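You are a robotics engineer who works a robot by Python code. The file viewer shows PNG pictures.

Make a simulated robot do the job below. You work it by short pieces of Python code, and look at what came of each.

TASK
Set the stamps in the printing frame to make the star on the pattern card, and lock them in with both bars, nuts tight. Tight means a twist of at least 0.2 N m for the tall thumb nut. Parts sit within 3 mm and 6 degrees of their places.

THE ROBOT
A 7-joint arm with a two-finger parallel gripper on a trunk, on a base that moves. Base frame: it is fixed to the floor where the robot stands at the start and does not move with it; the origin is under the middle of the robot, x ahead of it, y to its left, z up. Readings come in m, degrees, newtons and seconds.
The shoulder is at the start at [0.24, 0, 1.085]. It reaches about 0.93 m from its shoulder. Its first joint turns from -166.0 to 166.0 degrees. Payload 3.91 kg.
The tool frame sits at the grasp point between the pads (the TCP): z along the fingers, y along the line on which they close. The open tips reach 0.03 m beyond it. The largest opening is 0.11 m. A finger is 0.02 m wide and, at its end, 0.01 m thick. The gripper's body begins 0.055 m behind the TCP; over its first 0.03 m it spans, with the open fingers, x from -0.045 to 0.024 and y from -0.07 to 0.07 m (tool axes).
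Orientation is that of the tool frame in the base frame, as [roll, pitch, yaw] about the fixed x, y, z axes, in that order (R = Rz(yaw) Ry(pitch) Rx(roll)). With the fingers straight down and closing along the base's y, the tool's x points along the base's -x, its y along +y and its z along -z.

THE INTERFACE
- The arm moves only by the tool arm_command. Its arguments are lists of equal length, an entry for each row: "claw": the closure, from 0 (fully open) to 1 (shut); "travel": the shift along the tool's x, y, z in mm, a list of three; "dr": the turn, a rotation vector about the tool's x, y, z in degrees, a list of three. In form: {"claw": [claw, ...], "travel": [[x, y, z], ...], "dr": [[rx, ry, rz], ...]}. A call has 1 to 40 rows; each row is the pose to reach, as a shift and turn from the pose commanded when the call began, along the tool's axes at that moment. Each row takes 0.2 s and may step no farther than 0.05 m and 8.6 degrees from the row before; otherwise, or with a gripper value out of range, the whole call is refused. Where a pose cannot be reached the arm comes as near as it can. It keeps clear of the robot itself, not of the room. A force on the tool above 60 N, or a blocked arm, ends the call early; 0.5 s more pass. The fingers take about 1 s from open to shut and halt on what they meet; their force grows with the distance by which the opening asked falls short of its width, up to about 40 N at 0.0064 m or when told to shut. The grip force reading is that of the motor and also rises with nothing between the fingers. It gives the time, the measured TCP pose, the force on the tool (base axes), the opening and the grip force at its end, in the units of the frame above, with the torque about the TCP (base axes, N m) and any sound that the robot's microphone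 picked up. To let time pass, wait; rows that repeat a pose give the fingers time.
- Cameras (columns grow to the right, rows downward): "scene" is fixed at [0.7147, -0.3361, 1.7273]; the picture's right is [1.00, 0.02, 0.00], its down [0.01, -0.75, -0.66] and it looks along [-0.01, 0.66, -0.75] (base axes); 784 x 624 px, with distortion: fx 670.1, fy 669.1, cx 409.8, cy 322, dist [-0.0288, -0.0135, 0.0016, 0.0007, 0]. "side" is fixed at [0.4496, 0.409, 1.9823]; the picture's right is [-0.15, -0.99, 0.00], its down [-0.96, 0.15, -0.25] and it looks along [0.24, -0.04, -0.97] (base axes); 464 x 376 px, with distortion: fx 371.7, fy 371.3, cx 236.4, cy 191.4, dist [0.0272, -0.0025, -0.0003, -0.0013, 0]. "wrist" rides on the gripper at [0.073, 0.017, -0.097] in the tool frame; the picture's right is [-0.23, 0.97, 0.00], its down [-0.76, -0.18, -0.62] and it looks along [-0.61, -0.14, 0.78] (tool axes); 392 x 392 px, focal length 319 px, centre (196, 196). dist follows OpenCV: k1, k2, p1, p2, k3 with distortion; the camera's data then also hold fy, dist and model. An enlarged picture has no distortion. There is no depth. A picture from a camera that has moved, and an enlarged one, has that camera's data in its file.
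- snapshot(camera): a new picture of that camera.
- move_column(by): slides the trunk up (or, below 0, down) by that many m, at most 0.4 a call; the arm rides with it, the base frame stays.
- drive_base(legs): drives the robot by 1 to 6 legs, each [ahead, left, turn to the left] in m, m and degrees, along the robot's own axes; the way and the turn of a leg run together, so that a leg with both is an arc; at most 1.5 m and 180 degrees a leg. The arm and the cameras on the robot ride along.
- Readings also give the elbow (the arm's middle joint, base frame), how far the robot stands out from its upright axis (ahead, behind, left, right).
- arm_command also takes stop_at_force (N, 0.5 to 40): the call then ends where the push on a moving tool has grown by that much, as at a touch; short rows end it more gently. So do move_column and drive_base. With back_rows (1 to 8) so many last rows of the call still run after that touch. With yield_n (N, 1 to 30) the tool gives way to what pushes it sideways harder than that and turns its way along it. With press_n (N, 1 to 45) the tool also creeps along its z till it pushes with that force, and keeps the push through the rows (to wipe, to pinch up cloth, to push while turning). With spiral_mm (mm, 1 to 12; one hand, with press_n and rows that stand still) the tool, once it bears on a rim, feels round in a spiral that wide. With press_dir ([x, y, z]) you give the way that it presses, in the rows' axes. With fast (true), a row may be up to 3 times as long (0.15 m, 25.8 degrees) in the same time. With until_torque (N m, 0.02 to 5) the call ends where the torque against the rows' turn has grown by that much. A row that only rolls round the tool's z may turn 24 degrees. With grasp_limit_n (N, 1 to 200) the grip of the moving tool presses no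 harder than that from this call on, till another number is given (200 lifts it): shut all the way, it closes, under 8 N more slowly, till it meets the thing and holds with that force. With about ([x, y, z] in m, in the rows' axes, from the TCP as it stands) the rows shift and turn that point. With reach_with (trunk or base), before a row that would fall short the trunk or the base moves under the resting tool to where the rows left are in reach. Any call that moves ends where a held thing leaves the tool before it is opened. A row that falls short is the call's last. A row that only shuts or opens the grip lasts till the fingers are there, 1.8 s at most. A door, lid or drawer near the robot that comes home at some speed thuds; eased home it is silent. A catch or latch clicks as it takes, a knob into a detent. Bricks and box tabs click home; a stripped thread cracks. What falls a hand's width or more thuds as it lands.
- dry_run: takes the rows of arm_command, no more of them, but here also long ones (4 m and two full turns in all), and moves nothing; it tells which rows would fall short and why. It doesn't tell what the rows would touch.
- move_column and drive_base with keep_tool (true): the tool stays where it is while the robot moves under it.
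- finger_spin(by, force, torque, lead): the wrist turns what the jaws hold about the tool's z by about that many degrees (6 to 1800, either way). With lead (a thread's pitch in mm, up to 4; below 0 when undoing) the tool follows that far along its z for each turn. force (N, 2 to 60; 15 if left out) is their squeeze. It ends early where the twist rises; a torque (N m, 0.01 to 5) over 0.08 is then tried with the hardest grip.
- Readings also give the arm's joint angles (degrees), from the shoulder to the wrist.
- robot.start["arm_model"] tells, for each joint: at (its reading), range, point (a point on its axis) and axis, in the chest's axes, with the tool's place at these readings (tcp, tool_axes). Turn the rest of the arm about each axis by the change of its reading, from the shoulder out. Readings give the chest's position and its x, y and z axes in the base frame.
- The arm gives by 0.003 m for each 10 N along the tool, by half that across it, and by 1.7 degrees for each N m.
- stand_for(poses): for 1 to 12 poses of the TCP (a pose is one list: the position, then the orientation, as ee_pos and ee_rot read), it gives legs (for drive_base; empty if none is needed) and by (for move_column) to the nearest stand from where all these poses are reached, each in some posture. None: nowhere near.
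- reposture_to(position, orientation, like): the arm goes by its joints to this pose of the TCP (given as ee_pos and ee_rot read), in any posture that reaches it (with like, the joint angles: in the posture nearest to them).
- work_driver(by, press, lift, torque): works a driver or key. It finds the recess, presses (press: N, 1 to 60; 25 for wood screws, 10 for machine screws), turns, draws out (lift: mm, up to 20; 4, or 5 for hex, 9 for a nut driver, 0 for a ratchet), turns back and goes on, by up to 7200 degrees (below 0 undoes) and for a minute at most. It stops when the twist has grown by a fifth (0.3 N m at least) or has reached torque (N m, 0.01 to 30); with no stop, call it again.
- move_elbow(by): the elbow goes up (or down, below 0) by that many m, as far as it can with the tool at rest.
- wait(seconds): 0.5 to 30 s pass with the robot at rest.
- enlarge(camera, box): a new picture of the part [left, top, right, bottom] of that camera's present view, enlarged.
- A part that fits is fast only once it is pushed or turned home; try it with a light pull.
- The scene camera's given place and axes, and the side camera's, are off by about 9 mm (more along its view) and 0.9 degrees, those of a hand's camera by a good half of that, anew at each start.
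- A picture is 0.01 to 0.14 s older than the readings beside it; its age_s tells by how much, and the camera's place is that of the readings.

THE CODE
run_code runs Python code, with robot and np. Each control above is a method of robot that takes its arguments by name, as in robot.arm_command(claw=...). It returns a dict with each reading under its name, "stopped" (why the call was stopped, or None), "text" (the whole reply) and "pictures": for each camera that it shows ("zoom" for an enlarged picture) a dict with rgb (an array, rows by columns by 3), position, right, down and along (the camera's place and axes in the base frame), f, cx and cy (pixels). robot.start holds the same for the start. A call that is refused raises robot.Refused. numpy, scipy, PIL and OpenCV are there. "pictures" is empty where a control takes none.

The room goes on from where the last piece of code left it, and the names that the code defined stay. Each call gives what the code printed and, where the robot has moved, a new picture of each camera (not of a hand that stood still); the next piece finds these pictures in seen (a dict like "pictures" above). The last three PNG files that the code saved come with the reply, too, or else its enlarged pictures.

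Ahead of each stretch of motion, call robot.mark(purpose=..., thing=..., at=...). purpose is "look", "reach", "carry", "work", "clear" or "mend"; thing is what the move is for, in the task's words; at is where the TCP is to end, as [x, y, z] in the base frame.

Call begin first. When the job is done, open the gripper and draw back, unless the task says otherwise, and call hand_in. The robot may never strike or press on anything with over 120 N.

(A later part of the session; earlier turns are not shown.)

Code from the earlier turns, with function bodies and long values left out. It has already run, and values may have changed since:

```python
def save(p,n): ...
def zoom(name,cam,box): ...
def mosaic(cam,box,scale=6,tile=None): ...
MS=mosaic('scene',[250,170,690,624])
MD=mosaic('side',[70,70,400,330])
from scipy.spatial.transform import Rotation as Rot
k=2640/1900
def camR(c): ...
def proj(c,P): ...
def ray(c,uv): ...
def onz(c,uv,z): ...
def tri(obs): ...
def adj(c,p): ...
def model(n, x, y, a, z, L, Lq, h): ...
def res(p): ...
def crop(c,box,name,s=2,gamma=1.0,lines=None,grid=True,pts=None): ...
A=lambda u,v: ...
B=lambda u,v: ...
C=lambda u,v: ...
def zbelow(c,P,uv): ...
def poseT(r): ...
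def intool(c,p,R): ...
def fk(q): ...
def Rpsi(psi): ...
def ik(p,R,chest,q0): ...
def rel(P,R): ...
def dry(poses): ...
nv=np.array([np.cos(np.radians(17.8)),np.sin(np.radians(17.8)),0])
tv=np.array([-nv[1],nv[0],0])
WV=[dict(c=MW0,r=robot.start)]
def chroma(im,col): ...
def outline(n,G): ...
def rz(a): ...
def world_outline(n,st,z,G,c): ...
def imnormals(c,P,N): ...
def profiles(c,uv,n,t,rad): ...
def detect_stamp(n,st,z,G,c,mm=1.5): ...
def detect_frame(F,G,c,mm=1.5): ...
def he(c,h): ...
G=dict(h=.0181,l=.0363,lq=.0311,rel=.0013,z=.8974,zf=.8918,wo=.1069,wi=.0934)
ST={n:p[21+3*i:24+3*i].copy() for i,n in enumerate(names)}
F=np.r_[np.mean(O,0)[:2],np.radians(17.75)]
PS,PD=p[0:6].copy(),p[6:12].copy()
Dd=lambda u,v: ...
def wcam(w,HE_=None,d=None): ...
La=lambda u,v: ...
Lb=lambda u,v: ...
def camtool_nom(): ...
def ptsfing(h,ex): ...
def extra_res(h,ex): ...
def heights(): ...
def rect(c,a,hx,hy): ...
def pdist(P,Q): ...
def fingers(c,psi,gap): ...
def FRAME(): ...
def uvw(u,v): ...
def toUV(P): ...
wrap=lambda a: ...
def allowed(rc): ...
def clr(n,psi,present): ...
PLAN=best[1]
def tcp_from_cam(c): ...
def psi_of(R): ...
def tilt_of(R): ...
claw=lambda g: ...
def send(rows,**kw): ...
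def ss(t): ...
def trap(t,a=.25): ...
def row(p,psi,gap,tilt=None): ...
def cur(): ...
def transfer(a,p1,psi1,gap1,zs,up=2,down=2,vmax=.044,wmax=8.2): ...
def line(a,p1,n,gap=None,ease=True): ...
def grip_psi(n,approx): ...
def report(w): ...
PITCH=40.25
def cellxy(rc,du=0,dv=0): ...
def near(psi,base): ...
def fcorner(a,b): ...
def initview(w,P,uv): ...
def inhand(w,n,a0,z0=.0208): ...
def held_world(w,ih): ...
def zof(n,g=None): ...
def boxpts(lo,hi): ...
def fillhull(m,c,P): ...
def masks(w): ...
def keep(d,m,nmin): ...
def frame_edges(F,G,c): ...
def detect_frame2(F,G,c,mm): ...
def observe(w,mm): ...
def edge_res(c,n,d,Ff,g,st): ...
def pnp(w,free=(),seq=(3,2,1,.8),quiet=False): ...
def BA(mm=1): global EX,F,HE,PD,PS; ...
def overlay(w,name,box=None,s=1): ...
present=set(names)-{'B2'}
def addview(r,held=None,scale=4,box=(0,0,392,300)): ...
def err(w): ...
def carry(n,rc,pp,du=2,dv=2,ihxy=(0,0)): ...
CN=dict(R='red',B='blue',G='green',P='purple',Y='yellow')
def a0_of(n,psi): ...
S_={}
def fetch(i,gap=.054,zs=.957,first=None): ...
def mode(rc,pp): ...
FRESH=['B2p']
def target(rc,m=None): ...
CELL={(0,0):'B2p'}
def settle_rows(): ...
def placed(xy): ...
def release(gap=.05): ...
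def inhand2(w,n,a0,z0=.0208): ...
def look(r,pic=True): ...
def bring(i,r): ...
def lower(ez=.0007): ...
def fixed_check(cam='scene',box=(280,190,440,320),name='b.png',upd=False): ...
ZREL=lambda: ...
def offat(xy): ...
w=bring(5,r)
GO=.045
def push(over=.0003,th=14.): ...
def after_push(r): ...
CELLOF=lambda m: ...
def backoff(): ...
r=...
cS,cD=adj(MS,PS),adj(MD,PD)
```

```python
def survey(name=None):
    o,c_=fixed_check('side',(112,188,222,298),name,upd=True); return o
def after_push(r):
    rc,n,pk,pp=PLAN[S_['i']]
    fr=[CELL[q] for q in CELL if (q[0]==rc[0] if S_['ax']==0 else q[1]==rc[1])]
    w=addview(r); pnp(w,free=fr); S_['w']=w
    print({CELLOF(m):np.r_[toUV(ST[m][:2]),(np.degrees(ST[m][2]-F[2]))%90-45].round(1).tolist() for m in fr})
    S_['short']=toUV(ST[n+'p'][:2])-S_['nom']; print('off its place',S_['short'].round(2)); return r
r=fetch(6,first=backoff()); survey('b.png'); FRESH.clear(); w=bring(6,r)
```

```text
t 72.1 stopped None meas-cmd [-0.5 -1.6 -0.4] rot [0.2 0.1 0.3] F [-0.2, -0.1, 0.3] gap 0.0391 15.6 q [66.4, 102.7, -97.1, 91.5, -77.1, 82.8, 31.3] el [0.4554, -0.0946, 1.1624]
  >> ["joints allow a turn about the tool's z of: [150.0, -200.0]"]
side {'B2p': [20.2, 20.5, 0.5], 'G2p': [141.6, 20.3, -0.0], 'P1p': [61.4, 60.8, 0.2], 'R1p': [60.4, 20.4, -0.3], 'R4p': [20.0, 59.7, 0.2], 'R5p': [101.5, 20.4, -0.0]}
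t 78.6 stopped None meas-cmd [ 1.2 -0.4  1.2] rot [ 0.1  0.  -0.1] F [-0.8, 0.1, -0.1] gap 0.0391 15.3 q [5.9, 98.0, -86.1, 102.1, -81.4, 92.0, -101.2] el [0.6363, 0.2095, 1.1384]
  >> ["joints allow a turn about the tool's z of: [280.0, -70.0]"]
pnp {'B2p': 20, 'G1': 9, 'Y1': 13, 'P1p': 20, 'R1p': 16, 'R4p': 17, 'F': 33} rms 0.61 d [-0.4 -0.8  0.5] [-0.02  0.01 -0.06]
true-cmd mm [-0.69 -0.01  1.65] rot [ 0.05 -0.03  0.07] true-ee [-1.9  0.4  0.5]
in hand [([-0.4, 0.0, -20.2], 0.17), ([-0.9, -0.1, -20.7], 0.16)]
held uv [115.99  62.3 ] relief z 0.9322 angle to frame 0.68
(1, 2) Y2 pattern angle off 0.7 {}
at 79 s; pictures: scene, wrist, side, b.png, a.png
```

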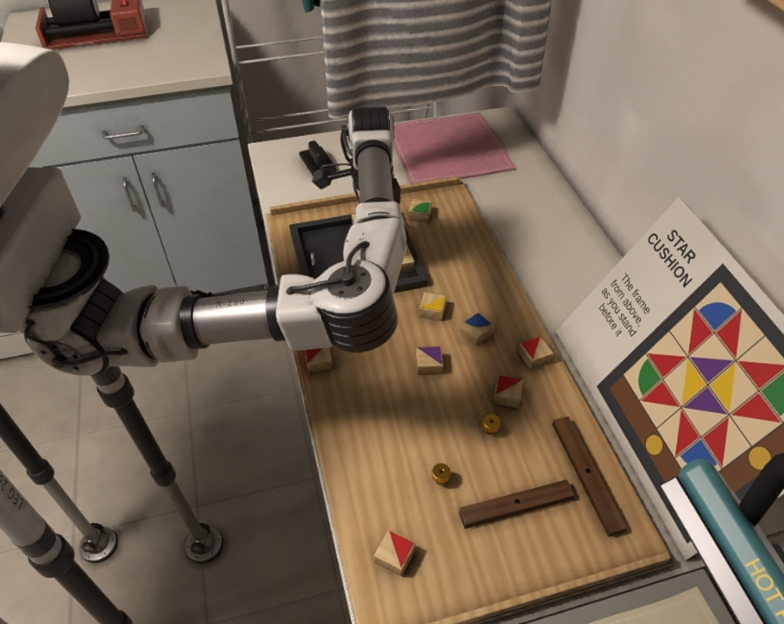

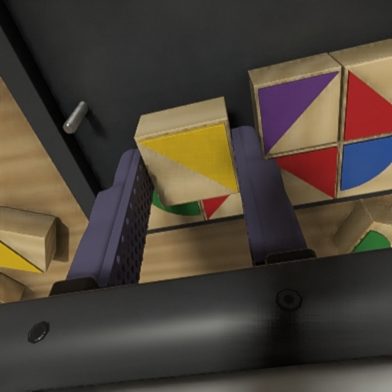

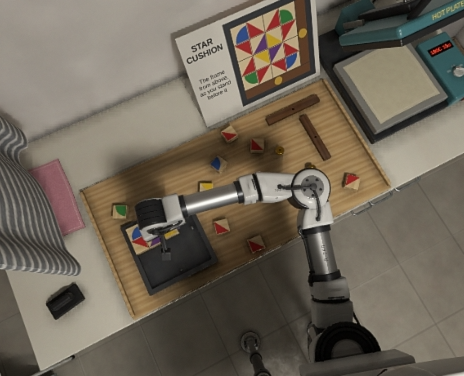

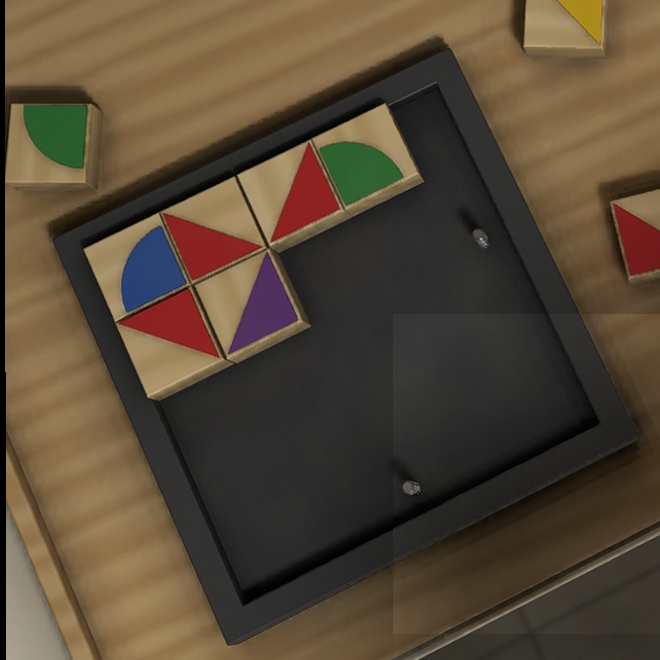

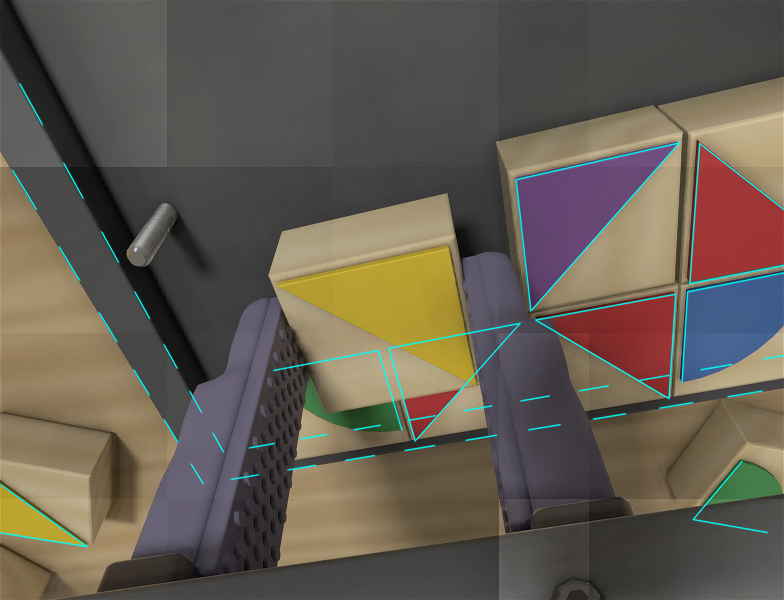

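```python
_hw=held_world
def held_world(w,ih):
    top,da=_hw(w,ih); return top,(psi_of(tcp_from_cam(wcam(w))[1])-np.degrees(F[2])+45)%90-45
S_['top'],S_['da']=held_world(w,S_['ih'])
OFF=np.array([-.0006,.0006,0])
def step(nxt=True):
    i=S_['i']; rc,n,pk,pp=PLAN[i]; m=mode(rc,pp)
    r=lower(.0012); lim=.0022 if m else .0016
    if not(np.abs(S_['d']).max()<lim and np.linalg.norm(r['ft_force'])<10): overlay(S_['w'],'a.png',s=.6); print('CHECK'); return r
    if m:
        o,U,V=FRAME(); Dv=-(U,V)['uv'.index(m)]
        r=push(over=.0007+.6*float((S_['e'][:2]-OFF[:2])@Dv)); overlay(S_['w'],'c.png',s=.5)
        if np.abs(S_['short']).max()>1.5 or np.linalg.norm(r['ft_force'])>15: print('CHECK'); return r
        first=backoff()
    else: release(); first=None
    if nxt:
        r=fetch(i+1,first=first); survey(); FRESH.clear(); bring(i+1,r)
    return r
r=step()
```

```text
held uv [115.99  62.3 ] relief z 0.9322 angle to frame 0.68
t 79.9 stopped None meas-cmd [-0.9  0.2  2.1] rot [0.1 0.1 0. ] F [-2.4, -0.6, 2.7] gap 0.0391 15.8 q [5.7, 96.1, -88.7, 102.4, -83.8, 89.9, -101.0] el [0.6396, 0.2104, 1.1218]
  >> ["joints allow a turn about the tool's z of: [280.0, -70.0]"]
pnp {'R5p': 13, 'B2p': 14, 'P1p': 16, 'G2p': 13, 'R1p': 16, 'R4p': 11, 'F': 17} rms 0.63 d [-2.2  0.6 -0.2] [ 0.05 -0.07  0.03]
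true-cmd mm [-1.79  0.65  2.04] rot [ 0.18 -0.04  0.13] true-ee [-0.9  0.4 -0. ]
in hand [([-0.4, 0.0, -20.2], 0.17), ([-0.9, -0.1, -20.7], 0.16), ([-0.9, -0.1, -20.6], 0.16)]
held uv [114.42  61.41] relief z 0.9027 angle to frame 0.65
(1, 2) Y2 pattern angle off 0.7 {}
left to go uvz mm [ 1.04 -0.76 -0.79] target [115.5  60.6]
t 82.7 stopped None meas-cmd [ 0.4 -0.4  0.2] rot [-0.  -0.2  0. ] F [-0.5, 0.1, 0.4] gap 0.0452 0.1 q [11.6, 91.1, -84.5, 106.3, -84.5, 81.4, -103.0] el [0.6358, 0.1726, 1.096]
  >> ["joints allow a turn about the tool's z of: [280.0, -60.0]"]
pnp {'P1p': 20, 'G2p': 11, 'R4p': 24, 'R5p': 24, 'B2p': 19, 'Y2p': 24, 'F': 20} rms 0.29 d [-0.2  0.7  1.3] [-0.   -0.02  0.03]
true-cmd mm [-0.53 -0.67  0.26] rot [-0.11 -0.19  0.12] true-ee [-0.9 -0.3  0.1]
{(1, 0): [20.5, 60.3, 0.1], (1, 1): [60.4, 60.6, 0.2], (1, 2): [101.8, 60.5, 0.2]}
off its place [ 0.85 -0.13]
t 87.2 stopped None meas-cmd [ 1.5 -2.  -0.1] rot [ 0.2 -0.1  0. ] F [0.3, -0.1, -0.2] gap 0.0396 14.4 q [35.9, 94.1, -89.1, 83.7, -85.8, 91.1, -121.8] el [0.5897, 0.0299, 1.1127]
  >> ["joints allow a turn about the tool's z of: [300.0, -50.0]"]
side {'B2p': [20.2, 20.5, 0.4], 'G2p': [141.5, 20.3, -0.1], 'P1p': [60.3, 60.7, 0.1], 'R1p': [60.4, 20.3, -0.0], 'R4p': [20.0, 59.7, 0.2], 'R5p': [101.5, 20.3, 0.1], 'Y2p': [101.8, 60.6, 0.2]}
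t 90.5 stopped None meas-cmd [-0.3 -2.   1.1] rot [-0.  -0.2 -0.2] F [0.2, -0.3, 0.5] gap 0.0395 14.3 q [11.3, 103.3, -89.2, 107.5, -77.2, 86.9, -11.8] el [0.6257, 0.1756, 1.1693]
  >> ["joints allow a turn about the tool's z of: [190.0, -160.0]"]
pnp {'R7': 13, 'R5p': 19, 'Y2p': 15, 'G2p': 26, 'F': 41} rms 0.51 d [ 1.1 -1.6 -0.3] [ 0.03 -0.07 -0.01]
true-cmd mm [-0.72 -0.54  1.09] rot [ 0.02 -0.13  0.01] true-ee [-0.4  1.4 -0. ]
in hand [([1.8, -0.0, -20.3], 0.19), ([1.7, -0.0, -20.4], 0.32)]
held uv [144.72  75.08] relief z 0.9318 angle to frame 0.05
(1, 3) R3 pattern angle off 0.0 {}
at 90 s; pictures: scene, wrist, side, c.png, a.png
```

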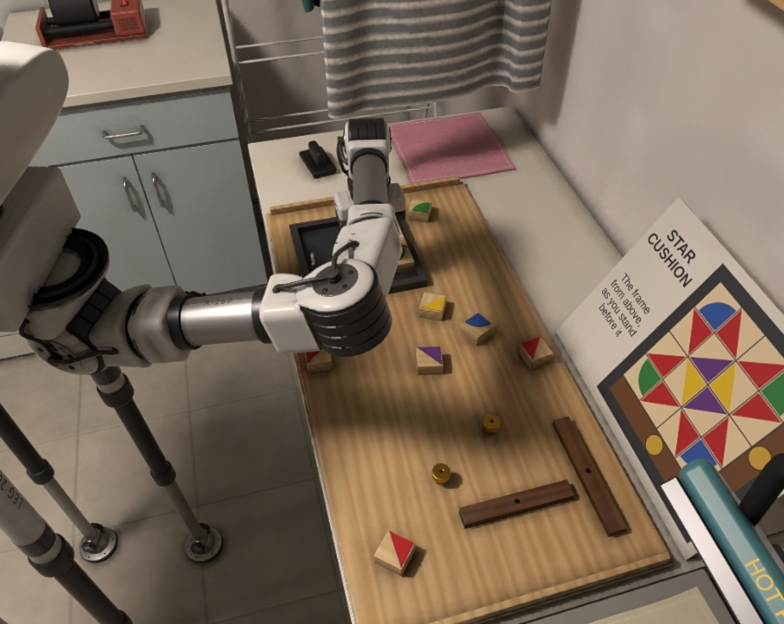

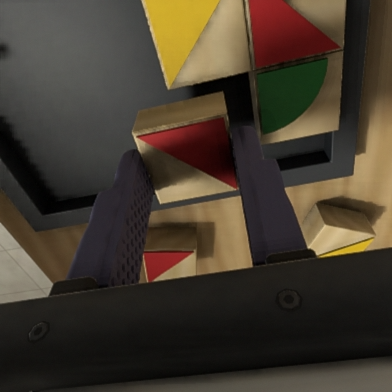

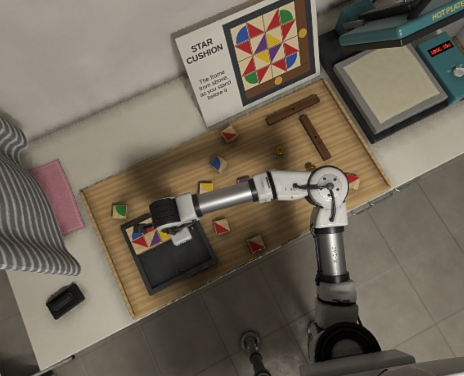

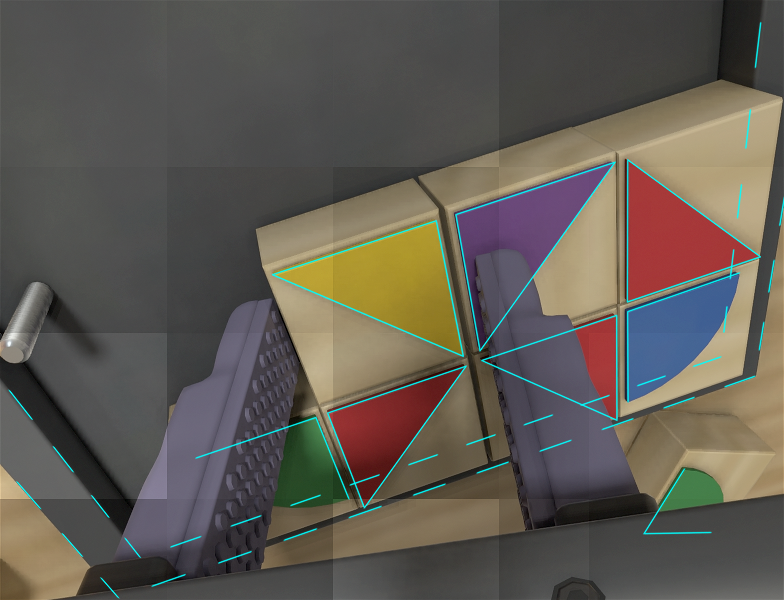

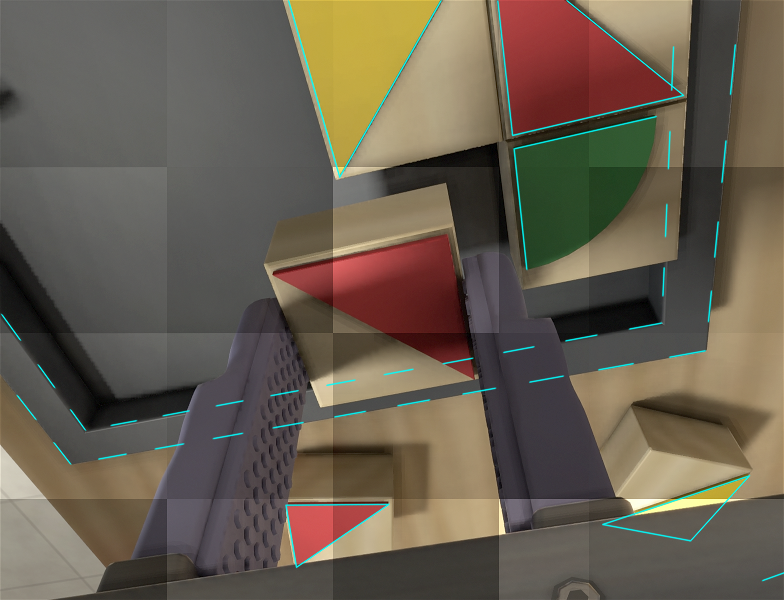

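```python
GAPOFF=15.; OVER=.0016
def step(nxt=True):
    i=S_['i']; rc,n,pk,pp=PLAN[i]; m=mode(rc,pp)
    r=lower(.0014); lim=.0022 if m else .0016
    if not(np.abs(S_['d']).max()<lim and np.linalg.norm(r['ft_force'])<10): overlay(S_['w'],'a.png',s=.6); print('CHECK'); return r
    return finish(nxt)
def finish(nxt=True):
    i=S_['i']; rc,n,pk,pp=PLAN[i]; m=mode(rc,pp)
    if m:
        o,U,V=FRAME(); Dv=-(U,V)['uv'.index(m)]
        r=push(over=OVER+.6*float((S_['e'][:2]-OFF[:2])@Dv)); overlay(S_['w'],'c.png',s=.4)
        if np.abs(S_['short']).max()>1.5 or np.linalg.norm(r['ft_force'])>18: print('CHECK'); return r
        first=backoff()
    else: r=release(); first=None
    if nxt:
        r=fetch(i+1,first=first); survey(); FRESH.clear(); r=bring(i+1,r)
    return r
r=step()
```

```text
t 91.6 stopped None meas-cmd [ 0.5 -1.5  1.5] rot [-0.1 -0.4 -0.1] F [1.1, -2.0, 4.8] gap 0.0395 14.1 q [10.5, 101.3, -92.2, 107.9, -80.2, 84.5, -11.0] el [0.6292, 0.1818, 1.1556]
  >> ["joints allow a turn about the tool's z of: [190.0, -160.0]"]
pnp {'R5p': 23, 'Y2p': 17, 'G2p': 19, 'F': 42} rms 0.58 d [ 0.3 -1.  -0.8] [0.11 0.06 0.06]
true-cmd mm [-0.38 -0.86  1.58] rot [ 0.16 -0.23  0.02] true-ee [-0.9  0.7  0.1]
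in hand [([1.8, -0.0, -20.3], 0.19), ([1.7, -0.0, -20.4], 0.32), ([1.7, 0.0, -20.5], 0.27)]
held uv [141.6   75.38] relief z 0.9021 angle to frame 0.06
(1, 3) R3 pattern angle off 0.1 {}
left to go uvz mm [-0.39  0.27 -0.14] target [141.2  75.6]
t 94.3 stopped None meas-cmd [-1.5 -0.5 -0.3] rot [-0.1 -0.  -0. ] F [-2.2, -0.2, -0.5] gap 0.0456 1.7 q [11.8, 105.0, -93.3, 114.8, -91.6, 79.8, -3.8] el [0.6255, 0.1776, 1.1764]
  >> ["joints allow a turn about the tool's z of: [170.0, -160.0]"]
pnp {'R3p': 24, 'G2p': 21, 'R5p': 24, 'Y2p': 16, 'F': 36} rms 0.57 d [ 0.8 -1.  -0.5] [ 0.11  0.02 -0.05]
true-cmd mm [-1.59  0.31 -0.64] rot [-0.01  0.13  0.02] true-ee [-0.   0.9 -0.3]
{(0, 3): [141.4, 20.4, 0.1], (1, 3): [140.9, 60.3, 0.3]}
off its place [-0.22 -0.39]
t 98.7 stopped None meas-cmd [-0.2  1.   0.9] rot [ 0.  -0.1 -0.1] F [0.4, 0.7, -0.2] gap 0.0392 15.5 q [19.3, 97.0, -94.8, 65.0, -81.6, 88.6, -71.3] el [0.6263, 0.1254, 1.1273]
  >> ["joints allow a turn about the tool's z of: [260.0, -100.0]"]
side {'B2p': [20.2, 20.5, 0.4], 'P1p': [60.3, 60.7, 0.1], 'R1p': [60.4, 20.3, -0.0], 'R3p': [141.3, 59.6, 0.1], 'R4p': [20.0, 59.7, 0.2], 'R5p': [101.4, 20.3, 0.2], 'Y2p': [101.0, 60.4, 0.1]}
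t 102.3 stopped None meas-cmd [-0.9 -0.3 -0.7] rot [ 0.2 -0.  -0.2] F [-0.8, 0.4, 0.0] gap 0.0392 16.2 q [-7.1, 100.2, -88.6, 98.9, -79.8, 89.5, -91.6] el [0.6223, 0.2915, 1.1522]
  >> ["joints allow a turn about the tool's z of: [270.0, -80.0]"]
pnp {'R3p': 19, 'B2p': 20, 'R1p': 19, 'R4p': 13, 'F': 29} rms 0.5 d [-1.1  0.6  1. ] [-0.09  0.04  0.13]
true-cmd mm [-1.9   0.38  1.09] rot [0.12 0.18 0.05] true-ee [-1.   0.7  1.8]
in hand [([-1.9, -0.0, -21.6], 0.3), ([-1.7, -0.1, -21.2], 0.56)]
held uv [ 22.63 104.8 ] relief z 0.9306 angle to frame 0.35
(2, 0) R2 pattern angle off 0.4 {}
at 102 s; pictures: scene, wrist, side, c.png, a.png
```

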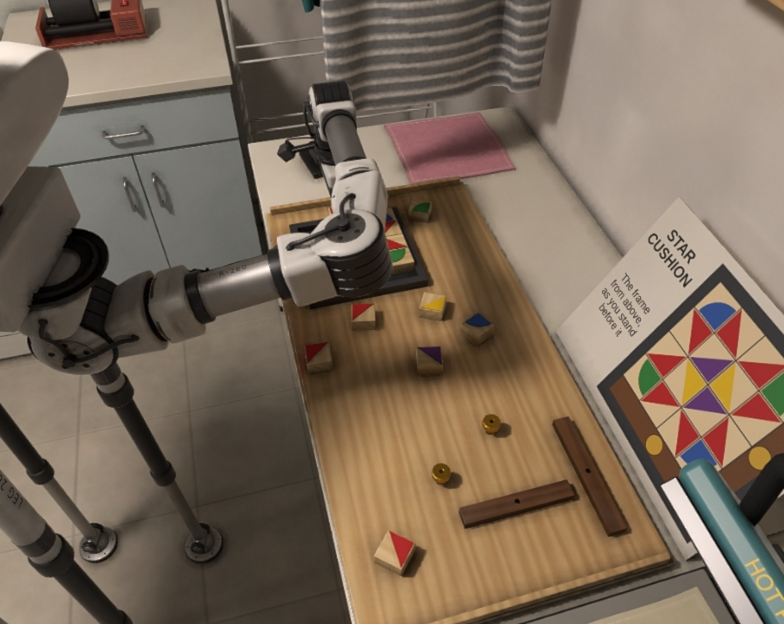

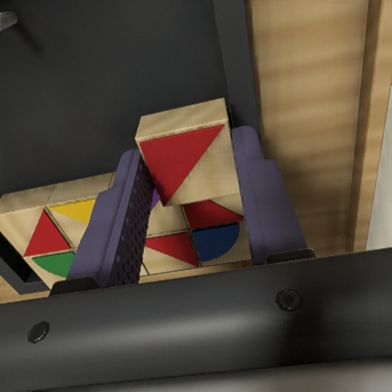

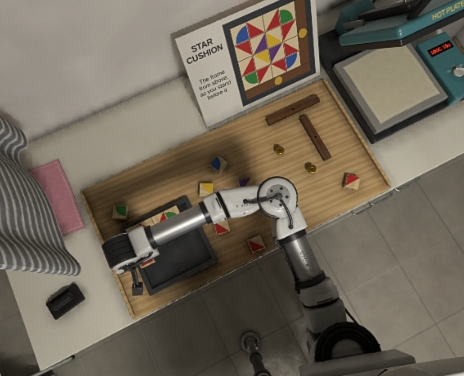

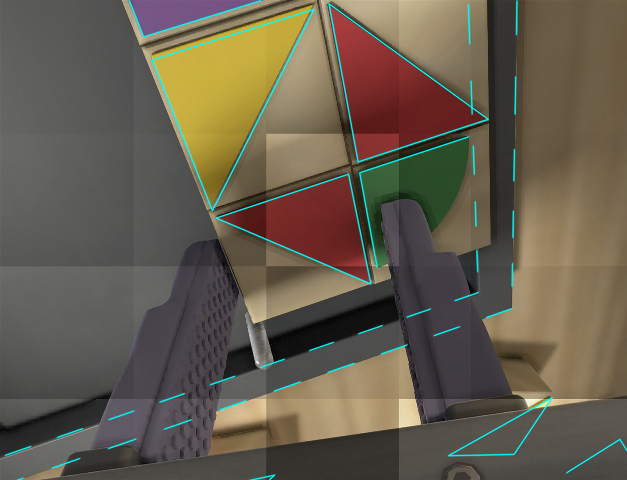

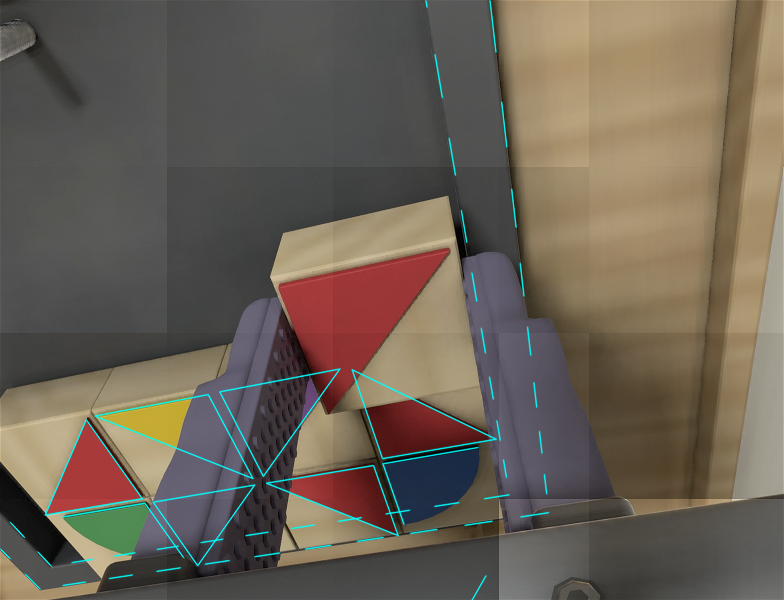

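```python
OVER=.0011
r=step()
```

```text
t 103.6 stopped None meas-cmd [-0.9 -0.   0.8] rot [ 0.1  0.  -0.1] F [-2.1, -0.6, 5.1] gap 0.0392 15.8 q [-7.4, 98.1, -91.0, 98.5, -82.0, 87.6, -92.1] el [0.626, 0.2914, 1.1374]
  >> ["joints allow a turn about the tool's z of: [270.0, -80.0]"]
pnp {'R3p': 20, 'R4p': 24, 'F': 13} rms 0.72 d [-0.3  1.1  0.3] [-0.09 -0.01  0.05]
true-cmd mm [-1.38 -0.67  1.89] rot [-0.    0.11  0.08] true-ee [-0.5 -0.6  1.1]
in hand [([-1.9, -0.0, -21.6], 0.3), ([-1.7, -0.1, -21.2], 0.56), ([-1.7, -0.1, -21.2], 0.58)]
held uv [ 21.61 100.74] relief z 0.9025 angle to frame 0.33
(2, 0) R2 pattern angle off 0.3 {}
left to go uvz mm [-1.21  0.16 -0.51] target [ 20.4 100.9]
t 104.8 stopped None meas-cmd [-1.  -0.1  0.8] rot [ 0.2  0.1 -0.1] F [0.0, 0.5, 0.2] gap 0.05 0.2 q [-7.4, 98.2, -91.0, 98.7, -82.1, 87.6, -91.9] el [0.626, 0.2914, 1.1374]
  >> ['mean force: [0.09, -0.04, 0.21]', "joints allow a turn about the tool's z of: [270.0, -80.0]"]
t 109.0 stopped None meas-cmd [ 0.7 -1.4 -1.9] rot [0.  0.1 0.1] F [0.8, -0.3, 0.8] gap 0.0393 15.0 q [22.2, 97.5, -91.3, 99.3, -82.7, 87.4, -92.7] el [0.6213, 0.1113, 1.1347]
  >> ["joints allow a turn about the tool's z of: [270.0, -80.0]"]
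side {'B2p': [20.1, 20.6, 0.7], 'P1p': [60.4, 60.4, -0.1], 'R1p': [60.4, 20.3, -0.0], 'R2p': [21.6, 100.5, 0.2], 'R3p': [141.3, 59.6, 0.1], 'R4p': [20.0, 59.7, 0.3], 'R5p': [101.4, 20.3, 0.2], 'Y2p': [101.0, 60.4, 0.1]}
t 111.7 stopped None meas-cmd [ 0.8  0.3 -0.1] rot [ 0.  -0.1 -0.2] F [-0.1, -0.3, -1.1] gap 0.0393 15.6 q [1.1, 100.7, -88.0, 104.7, -79.3, 89.3, -93.9] el [0.6295, 0.2393, 1.1575]
  >> ["joints allow a turn about the tool's z of: [270.0, -80.0]"]
pnp {'R2p': 20, 'R5p': 22, 'R1p': 8, 'F': 45} rms 0.59 d [-1.2  1.2 -1.7] [-0.01 -0.11  0.06]
true-cmd mm [0.05 1.07 0.34] rot [-0.1  -0.15 -0.04] true-ee [-0.8  0.8  0.4]
in hand [([1.8, -0.2, -18.2], 0.93), ([1.4, -0.1, -18.8], 0.81)]
held uv [ 75.47 102.31] relief z 0.9327 angle to frame 0.06
(2, 1) Y1 pattern angle off 0.1 {}
at 112 s; pictures: scene, wrist, side, a.png
```

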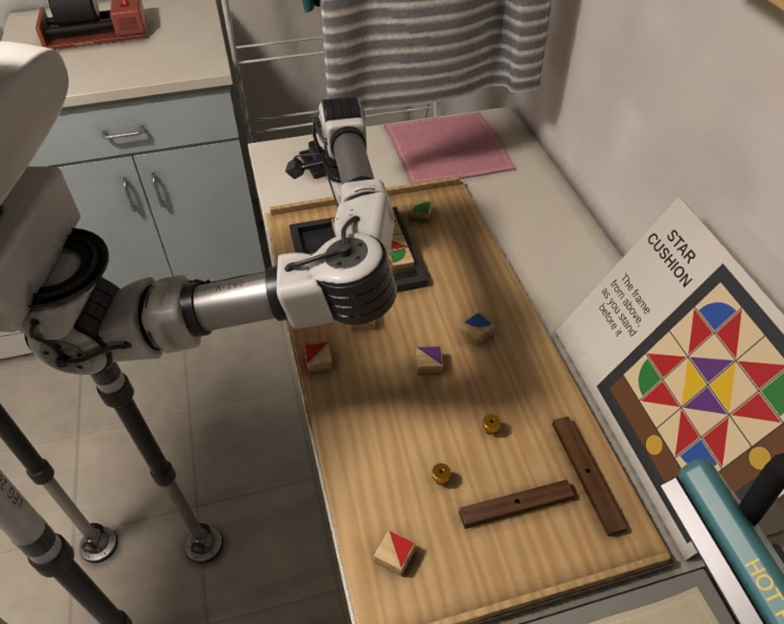

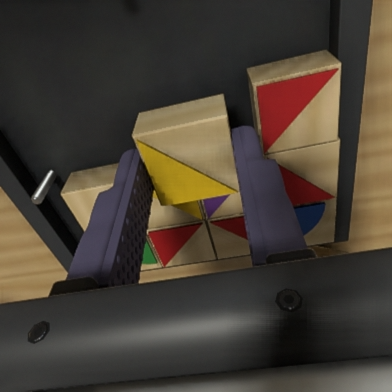

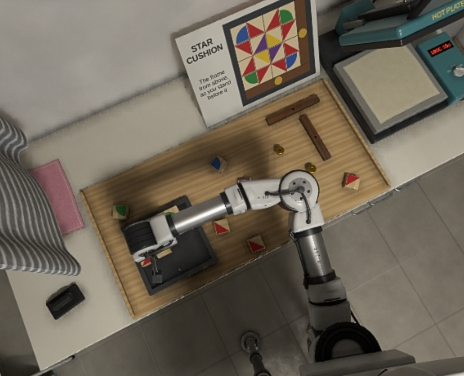

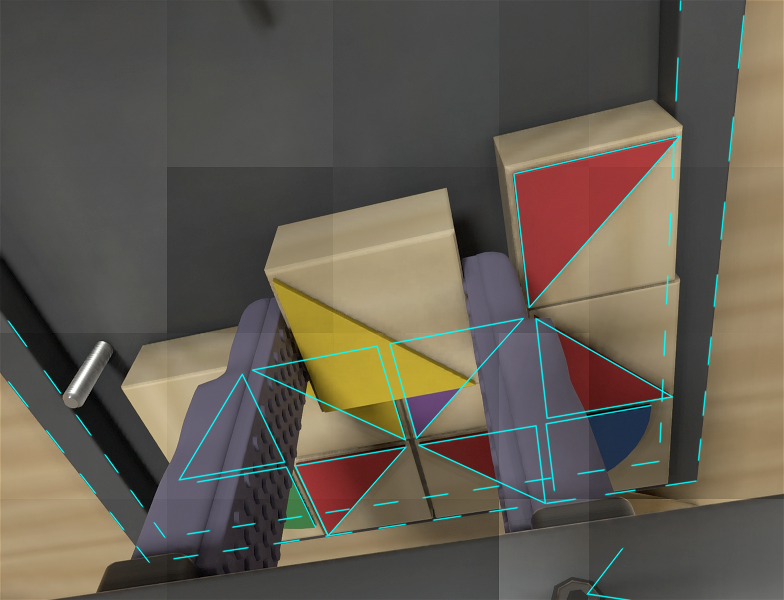

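```python
S_['top'][2]-=.0005
r=step()
```

```text
t 113.2 stopped None meas-cmd [-1.2 -0.4  1.8] rot [-0.  -0.  -0.2] F [-1.2, -0.1, 4.1] gap 0.0393 15.3 q [1.2, 98.6, -90.7, 105.7, -81.9, 87.0, -93.5] el [0.634, 0.2405, 1.1415]
  >> ["joints allow a turn about the tool's z of: [270.0, -70.0]"]
pnp {'R2p': 15, 'R5p': 9, 'Y2p': 13, 'P1p': 12, 'F': 27} rms 0.63 d [-0.5  0.7 -0.2] [-0.01 -0.07  0.11]
true-cmd mm [-2.19 -0.2   2.14] rot [-0.09  0.01 -0.06] true-ee [-1.   0.2  0.4]
in hand [([1.8, -0.2, -18.2], 0.93), ([1.4, -0.1, -18.8], 0.81), ([1.8, -0.2, -18.1], 0.78)]
held uv [ 77.11 103.58] relief z 0.9034 angle to frame 0.11
(2, 1) Y1 pattern angle off 0.1 {}
left to go uvz mm [-0.46 -2.68 -1.44] target [ 76.7 100.9]
CHECK
at 113 s; pictures: scene, wrist, side, a.png
```

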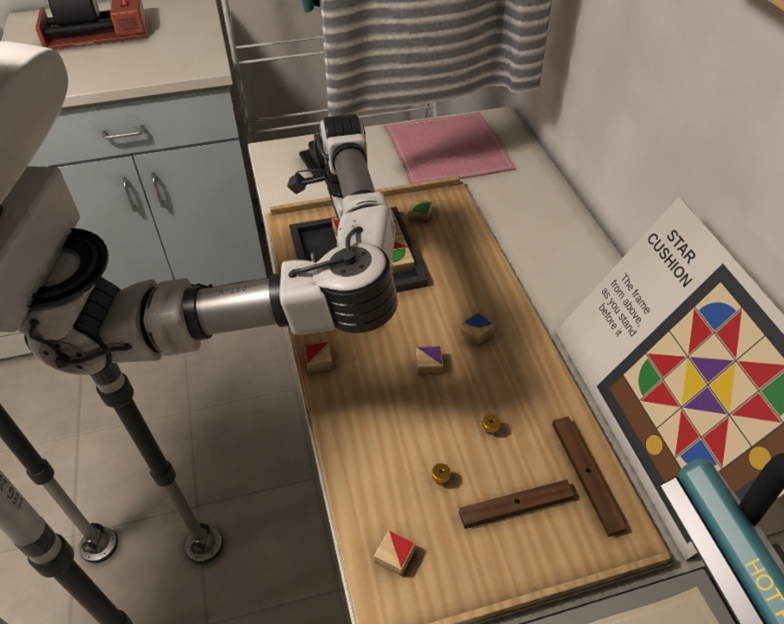

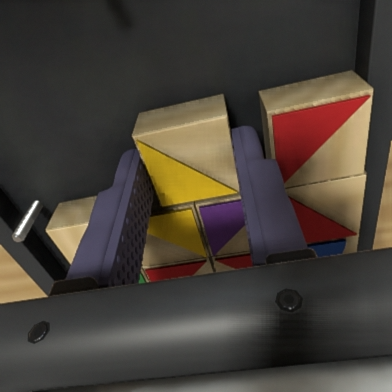

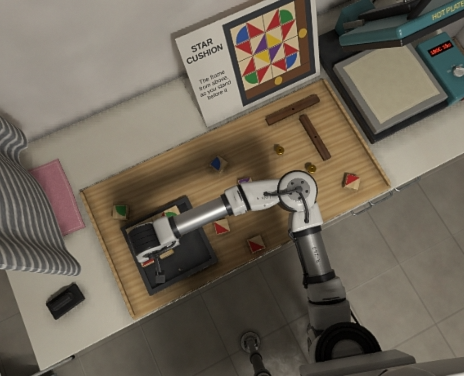

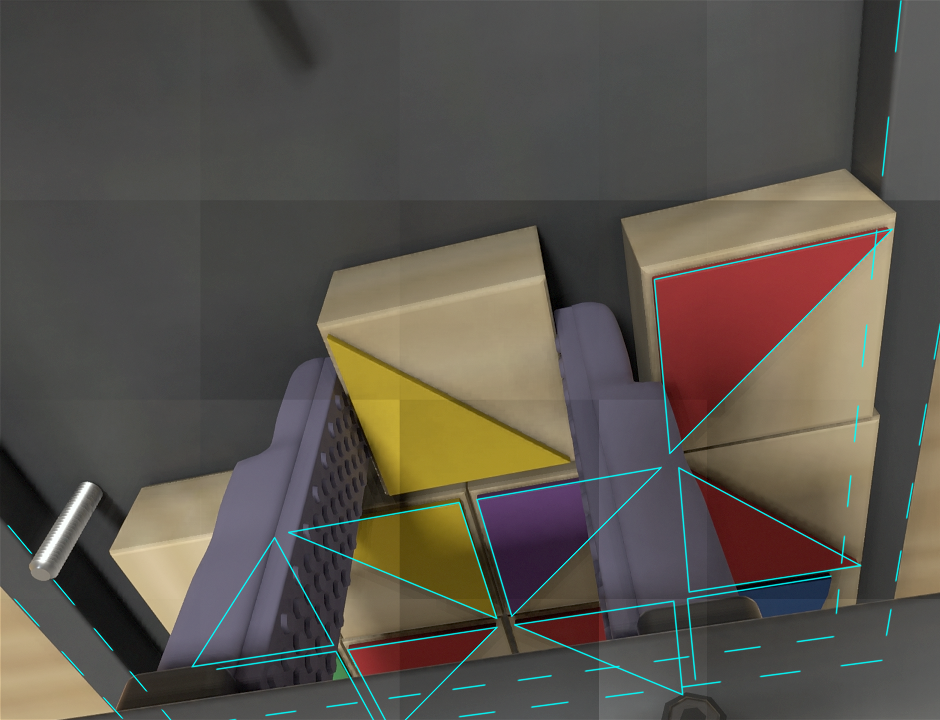

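```python
def snap_floor(r):
    if r['ft_force'][2]>2:
        d=S_['top']-wcam(S_['w'])['position']; S_['top']=S_['top']+d*(ZREL()+.0003-S_['top'][2])/d[2]
        S_['d']=np.r_[S_['t']-toUV(S_['top']),0]/1000; print('on floor, left uv',(S_['d']*1000).round(2))
def step(nxt=True):
    i=S_['i']; rc,n,pk,pp=PLAN[i]; m=mode(rc,pp)
    r=lower(.0016); snap_floor(r); lim=.0028 if m else .0016
    if not(np.abs(S_['d']).max()<lim and np.linalg.norm(r['ft_force'])<10): overlay(S_['w'],'a.png',s=.6); print('CHECK'); return r
    return finish(nxt)
snap_floor(r); r=finish()
```

```text
on floor, left uv [-0.66 -1.94  0.  ]
t 116.1 stopped None meas-cmd [ 1.  -0.  -0.4] rot [-0.2  0.  -0.2] F [0.5, -0.3, 0.0] gap 0.0455 0.4 q [6.8, 94.0, -86.6, 109.1, -83.7, 78.2, -95.3] el [0.6398, 0.2047, 1.1137]
  >> ["joints allow a turn about the tool's z of: [280.0, -70.0]"]
pnp {'P1p': 24, 'R4p': 8, 'R2p': 20, 'B2p': 8, 'Y2p': 10, 'R1p': 19, 'Y1p': 18, 'F': 18} rms 0.57 d [-0.9  0.5  1. ] [-0.01 -0.09  0.07]
true-cmd mm [-0.12 -0.01  0.39] rot [-0.36  0.04 -0.08] true-ee [-1.2  0.   0.8]
{(2, 0): [20.3, 100.5, 0.1], (2, 1): [60.2, 100.3, 0.1]}
off its place [-0.4  -0.56]
t 121.6 stopped None meas-cmd [-0.6  0.3  1.6] rot [-0.   0.1 -0.1] F [-0.7, -0.2, -0.3] gap 0.0392 16.0 q [40.2, 103.2, -93.7, 109.8, -78.7, 82.2, -26.4] el [0.5682, 0.0108, 1.1658]
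  >> ["joints allow a turn about the tool's z of: [200.0, -140.0]"]
side {'B2p': [20.2, 20.5, 0.5], 'P1p': [60.4, 60.5, -0.0], 'R1p': [60.4, 20.3, -0.0], 'R2p': [20.2, 100.7, 0.1], 'R3p': [141.3, 59.6, 0.1], 'R4p': [20.0, 59.7, 0.3], 'R5p': [101.4, 20.3, 0.2], 'Y1p': [60.3, 100.7, 0.0], 'Y2p': [100.9, 60.4, 0.1]}
t 124.4 stopped None meas-cmd [ 1.1 -0.6 -1.3] rot [0.2 0.2 0. ] F [-0.1, -1.3, 0.0] gap 0.0392 15.5 q [6.1, 107.7, -92.0, 110.6, -73.8, 82.0, -4.9] el [0.6224, 0.2124, 1.1954]
  >> ["joints allow a turn about the tool's z of: [180.0, -170.0]"]
pnp {'R3p': 18, 'R5p': 17, 'Y2p': 22, 'P1p': 20, 'G2p': 20, 'Y1p': 22, 'F': 56} rms 0.81 d [-0.  -0.2 -0.4] [ 0.02 -0.14  0.14]
true-cmd mm [-0.09  0.4  -1.32] rot [0.12 0.11 0.2 ] true-ee [-1.2  1.  -0. ]
in hand [([0.3, 0.1, -21.3], 0.31), ([0.4, 0.0, -21.3], 0.29)]
held uv [103.67 115.49] relief z 0.9284 angle to frame 0.15
(2, 2) P2 pattern angle off 0.2 {}
at 124 s; pictures: scene, wrist, side, c.png, a.png
```

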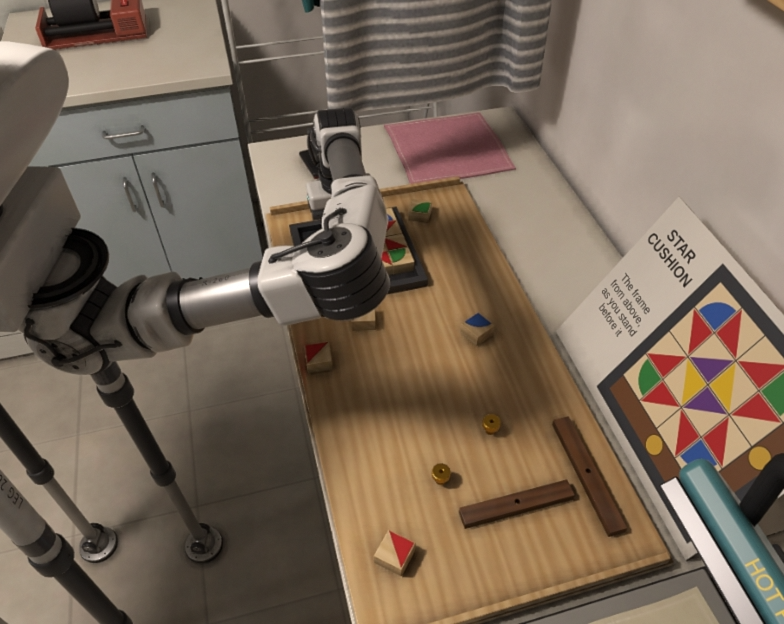

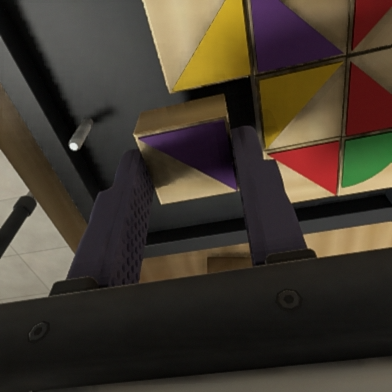

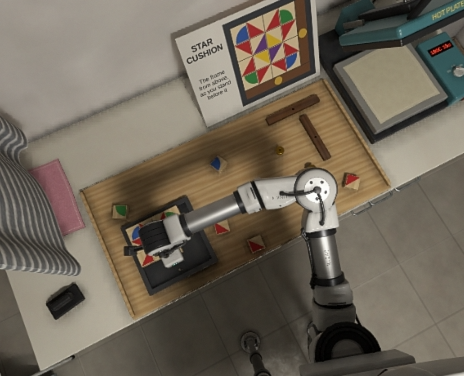

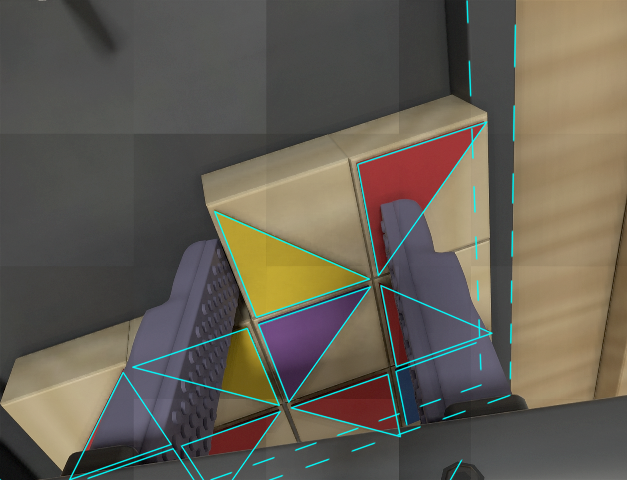

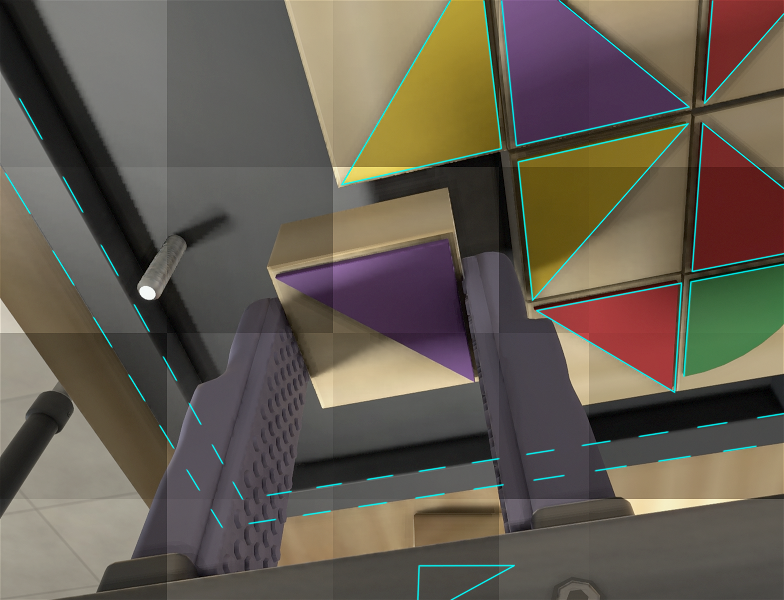

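```python
r=step()
```

```text
t 125.7 stopped None meas-cmd [ 0.2 -1.9  1.9] rot [-0.1 -0.1 -0.2] F [0.8, -1.4, 5.0] gap 0.0392 15.9 q [5.1, 106.1, -94.9, 111.2, -76.7, 80.0, -3.3] el [0.6259, 0.2147, 1.1859]
  >> ["joints allow a turn about the tool's z of: [180.0, -170.0]"]
pnp {'R3p': 10, 'R5p': 8, 'Y2p': 17, 'P1p': 23, 'G2p': 11, 'Y1p': 17, 'F': 33} rms 0.95 d [ 0.4 -0.2 -0.1] [ 0.02 -0.13  0.32]
true-cmd mm [-0.44 -0.63  1.79] rot [ 0.01 -0.26  0.06] true-ee [-0.7  1.2 -0.2]
in hand [([0.3, 0.1, -21.3], 0.31), ([0.4, 0.0, -21.3], 0.29), ([0.2, 0.0, -21.4], 0.27)]
held uv [101.9  116.41] relief z 0.9021 angle to frame -0.16
(2, 2) P2 pattern angle off -0.2 {}
left to go uvz mm [-1.   -0.51 -0.15] target [100.9 115.9]
on floor, left uv [-0.91 -0.49  0.  ]
t 128.4 stopped None meas-cmd [ 0.1 -1.1 -0. ] rot [ 0.1  0.2 -0.2] F [-3.2, -0.3, -0.2] gap 0.0458 0.8 q [5.7, 107.4, -94.0, 117.2, -90.1, 79.4, 4.7] el [0.6217, 0.2131, 1.1918]
  >> ["joints allow a turn about the tool's z of: [160.0, -170.0]"]
pnp {'P2p': 24, 'P1p': 24, 'G2p': 18, 'R5p': 24, 'Y2p': 20, 'R1p': 11, 'Y1p': 24, 'F': 39} rms 0.59 d [ 1.1 -0.2 -0. ] [ 0.05 -0.12 -0.03]
true-cmd mm [-0.97  0.11  0.11] rot [ 0.15  0.17 -0.12] true-ee [-1.1  1.2  0.1]
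{(0, 2): [101.4, 20.5, -0.1], (1, 2): [100.5, 60.4, -0.2], (2, 2): [101.5, 100.3, -0.1]}
off its place [ 0.57 -0.59]
t 131.7 stopped None meas-cmd [-0.6 -1.1 -0.2] rot [-0.  0. -0.] F [-1.1, -0.8, 0.1] gap 0.0392 15.2 q [30.6, 103.8, -91.3, 123.6, -79.2, 81.3, -3.2] el [0.5957, 0.0659, 1.1719]
  >> ["joints allow a turn about the tool's z of: [180.0, -170.0]"]
side {'B2p': [20.2, 20.5, 0.4], 'P1p': [60.4, 60.4, -0.0], 'P2p': [101.8, 100.1, -0.1], 'R1p': [60.4, 20.3, -0.0], 'R2p': [20.1, 100.7, 0.1], 'R3p': [141.3, 59.5, 0.2], 'R4p': [20.0, 59.7, 0.2], 'R5p': [101.4, 20.3, 0.1], 'Y1p': [60.3, 100.8, 0.0]}
t 133.4 stopped None meas-cmd [ 1.2 -1.5 -0.7] rot [-0.2  0.   0. ] F [-0.3, -0.2, -0.6] gap 0.0392 15.6 q [12.9, 105.8, -89.4, 114.6, -75.3, 84.2, -6.8] el [0.6236, 0.1664, 1.187]
  >> ["joints allow a turn about the tool's z of: [180.0, -160.0]"]
pnp {'R3p': 24, 'P2p': 14, 'Y2p': 10, 'G2p': 16, 'F': 39} rms 0.87 d [ 1.2 -0.9  0.4] [-0.08 -0.05  0.03]
true-cmd mm [ 1.55 -1.05  0.31] rot [-0.2   0.05 -0.03] true-ee [0.4 0.5 1. ]
in hand [([0.8, 0.0, -21.0], 0.5), ([0.9, 0.0, -20.8], 0.52)]
held uv [145.9  114.41] relief z 0.9304 angle to frame -0.1
(2, 3) R7 pattern angle off -0.1 {}
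at 133 s; pictures: scene, wrist, side, c.png, a.png
```

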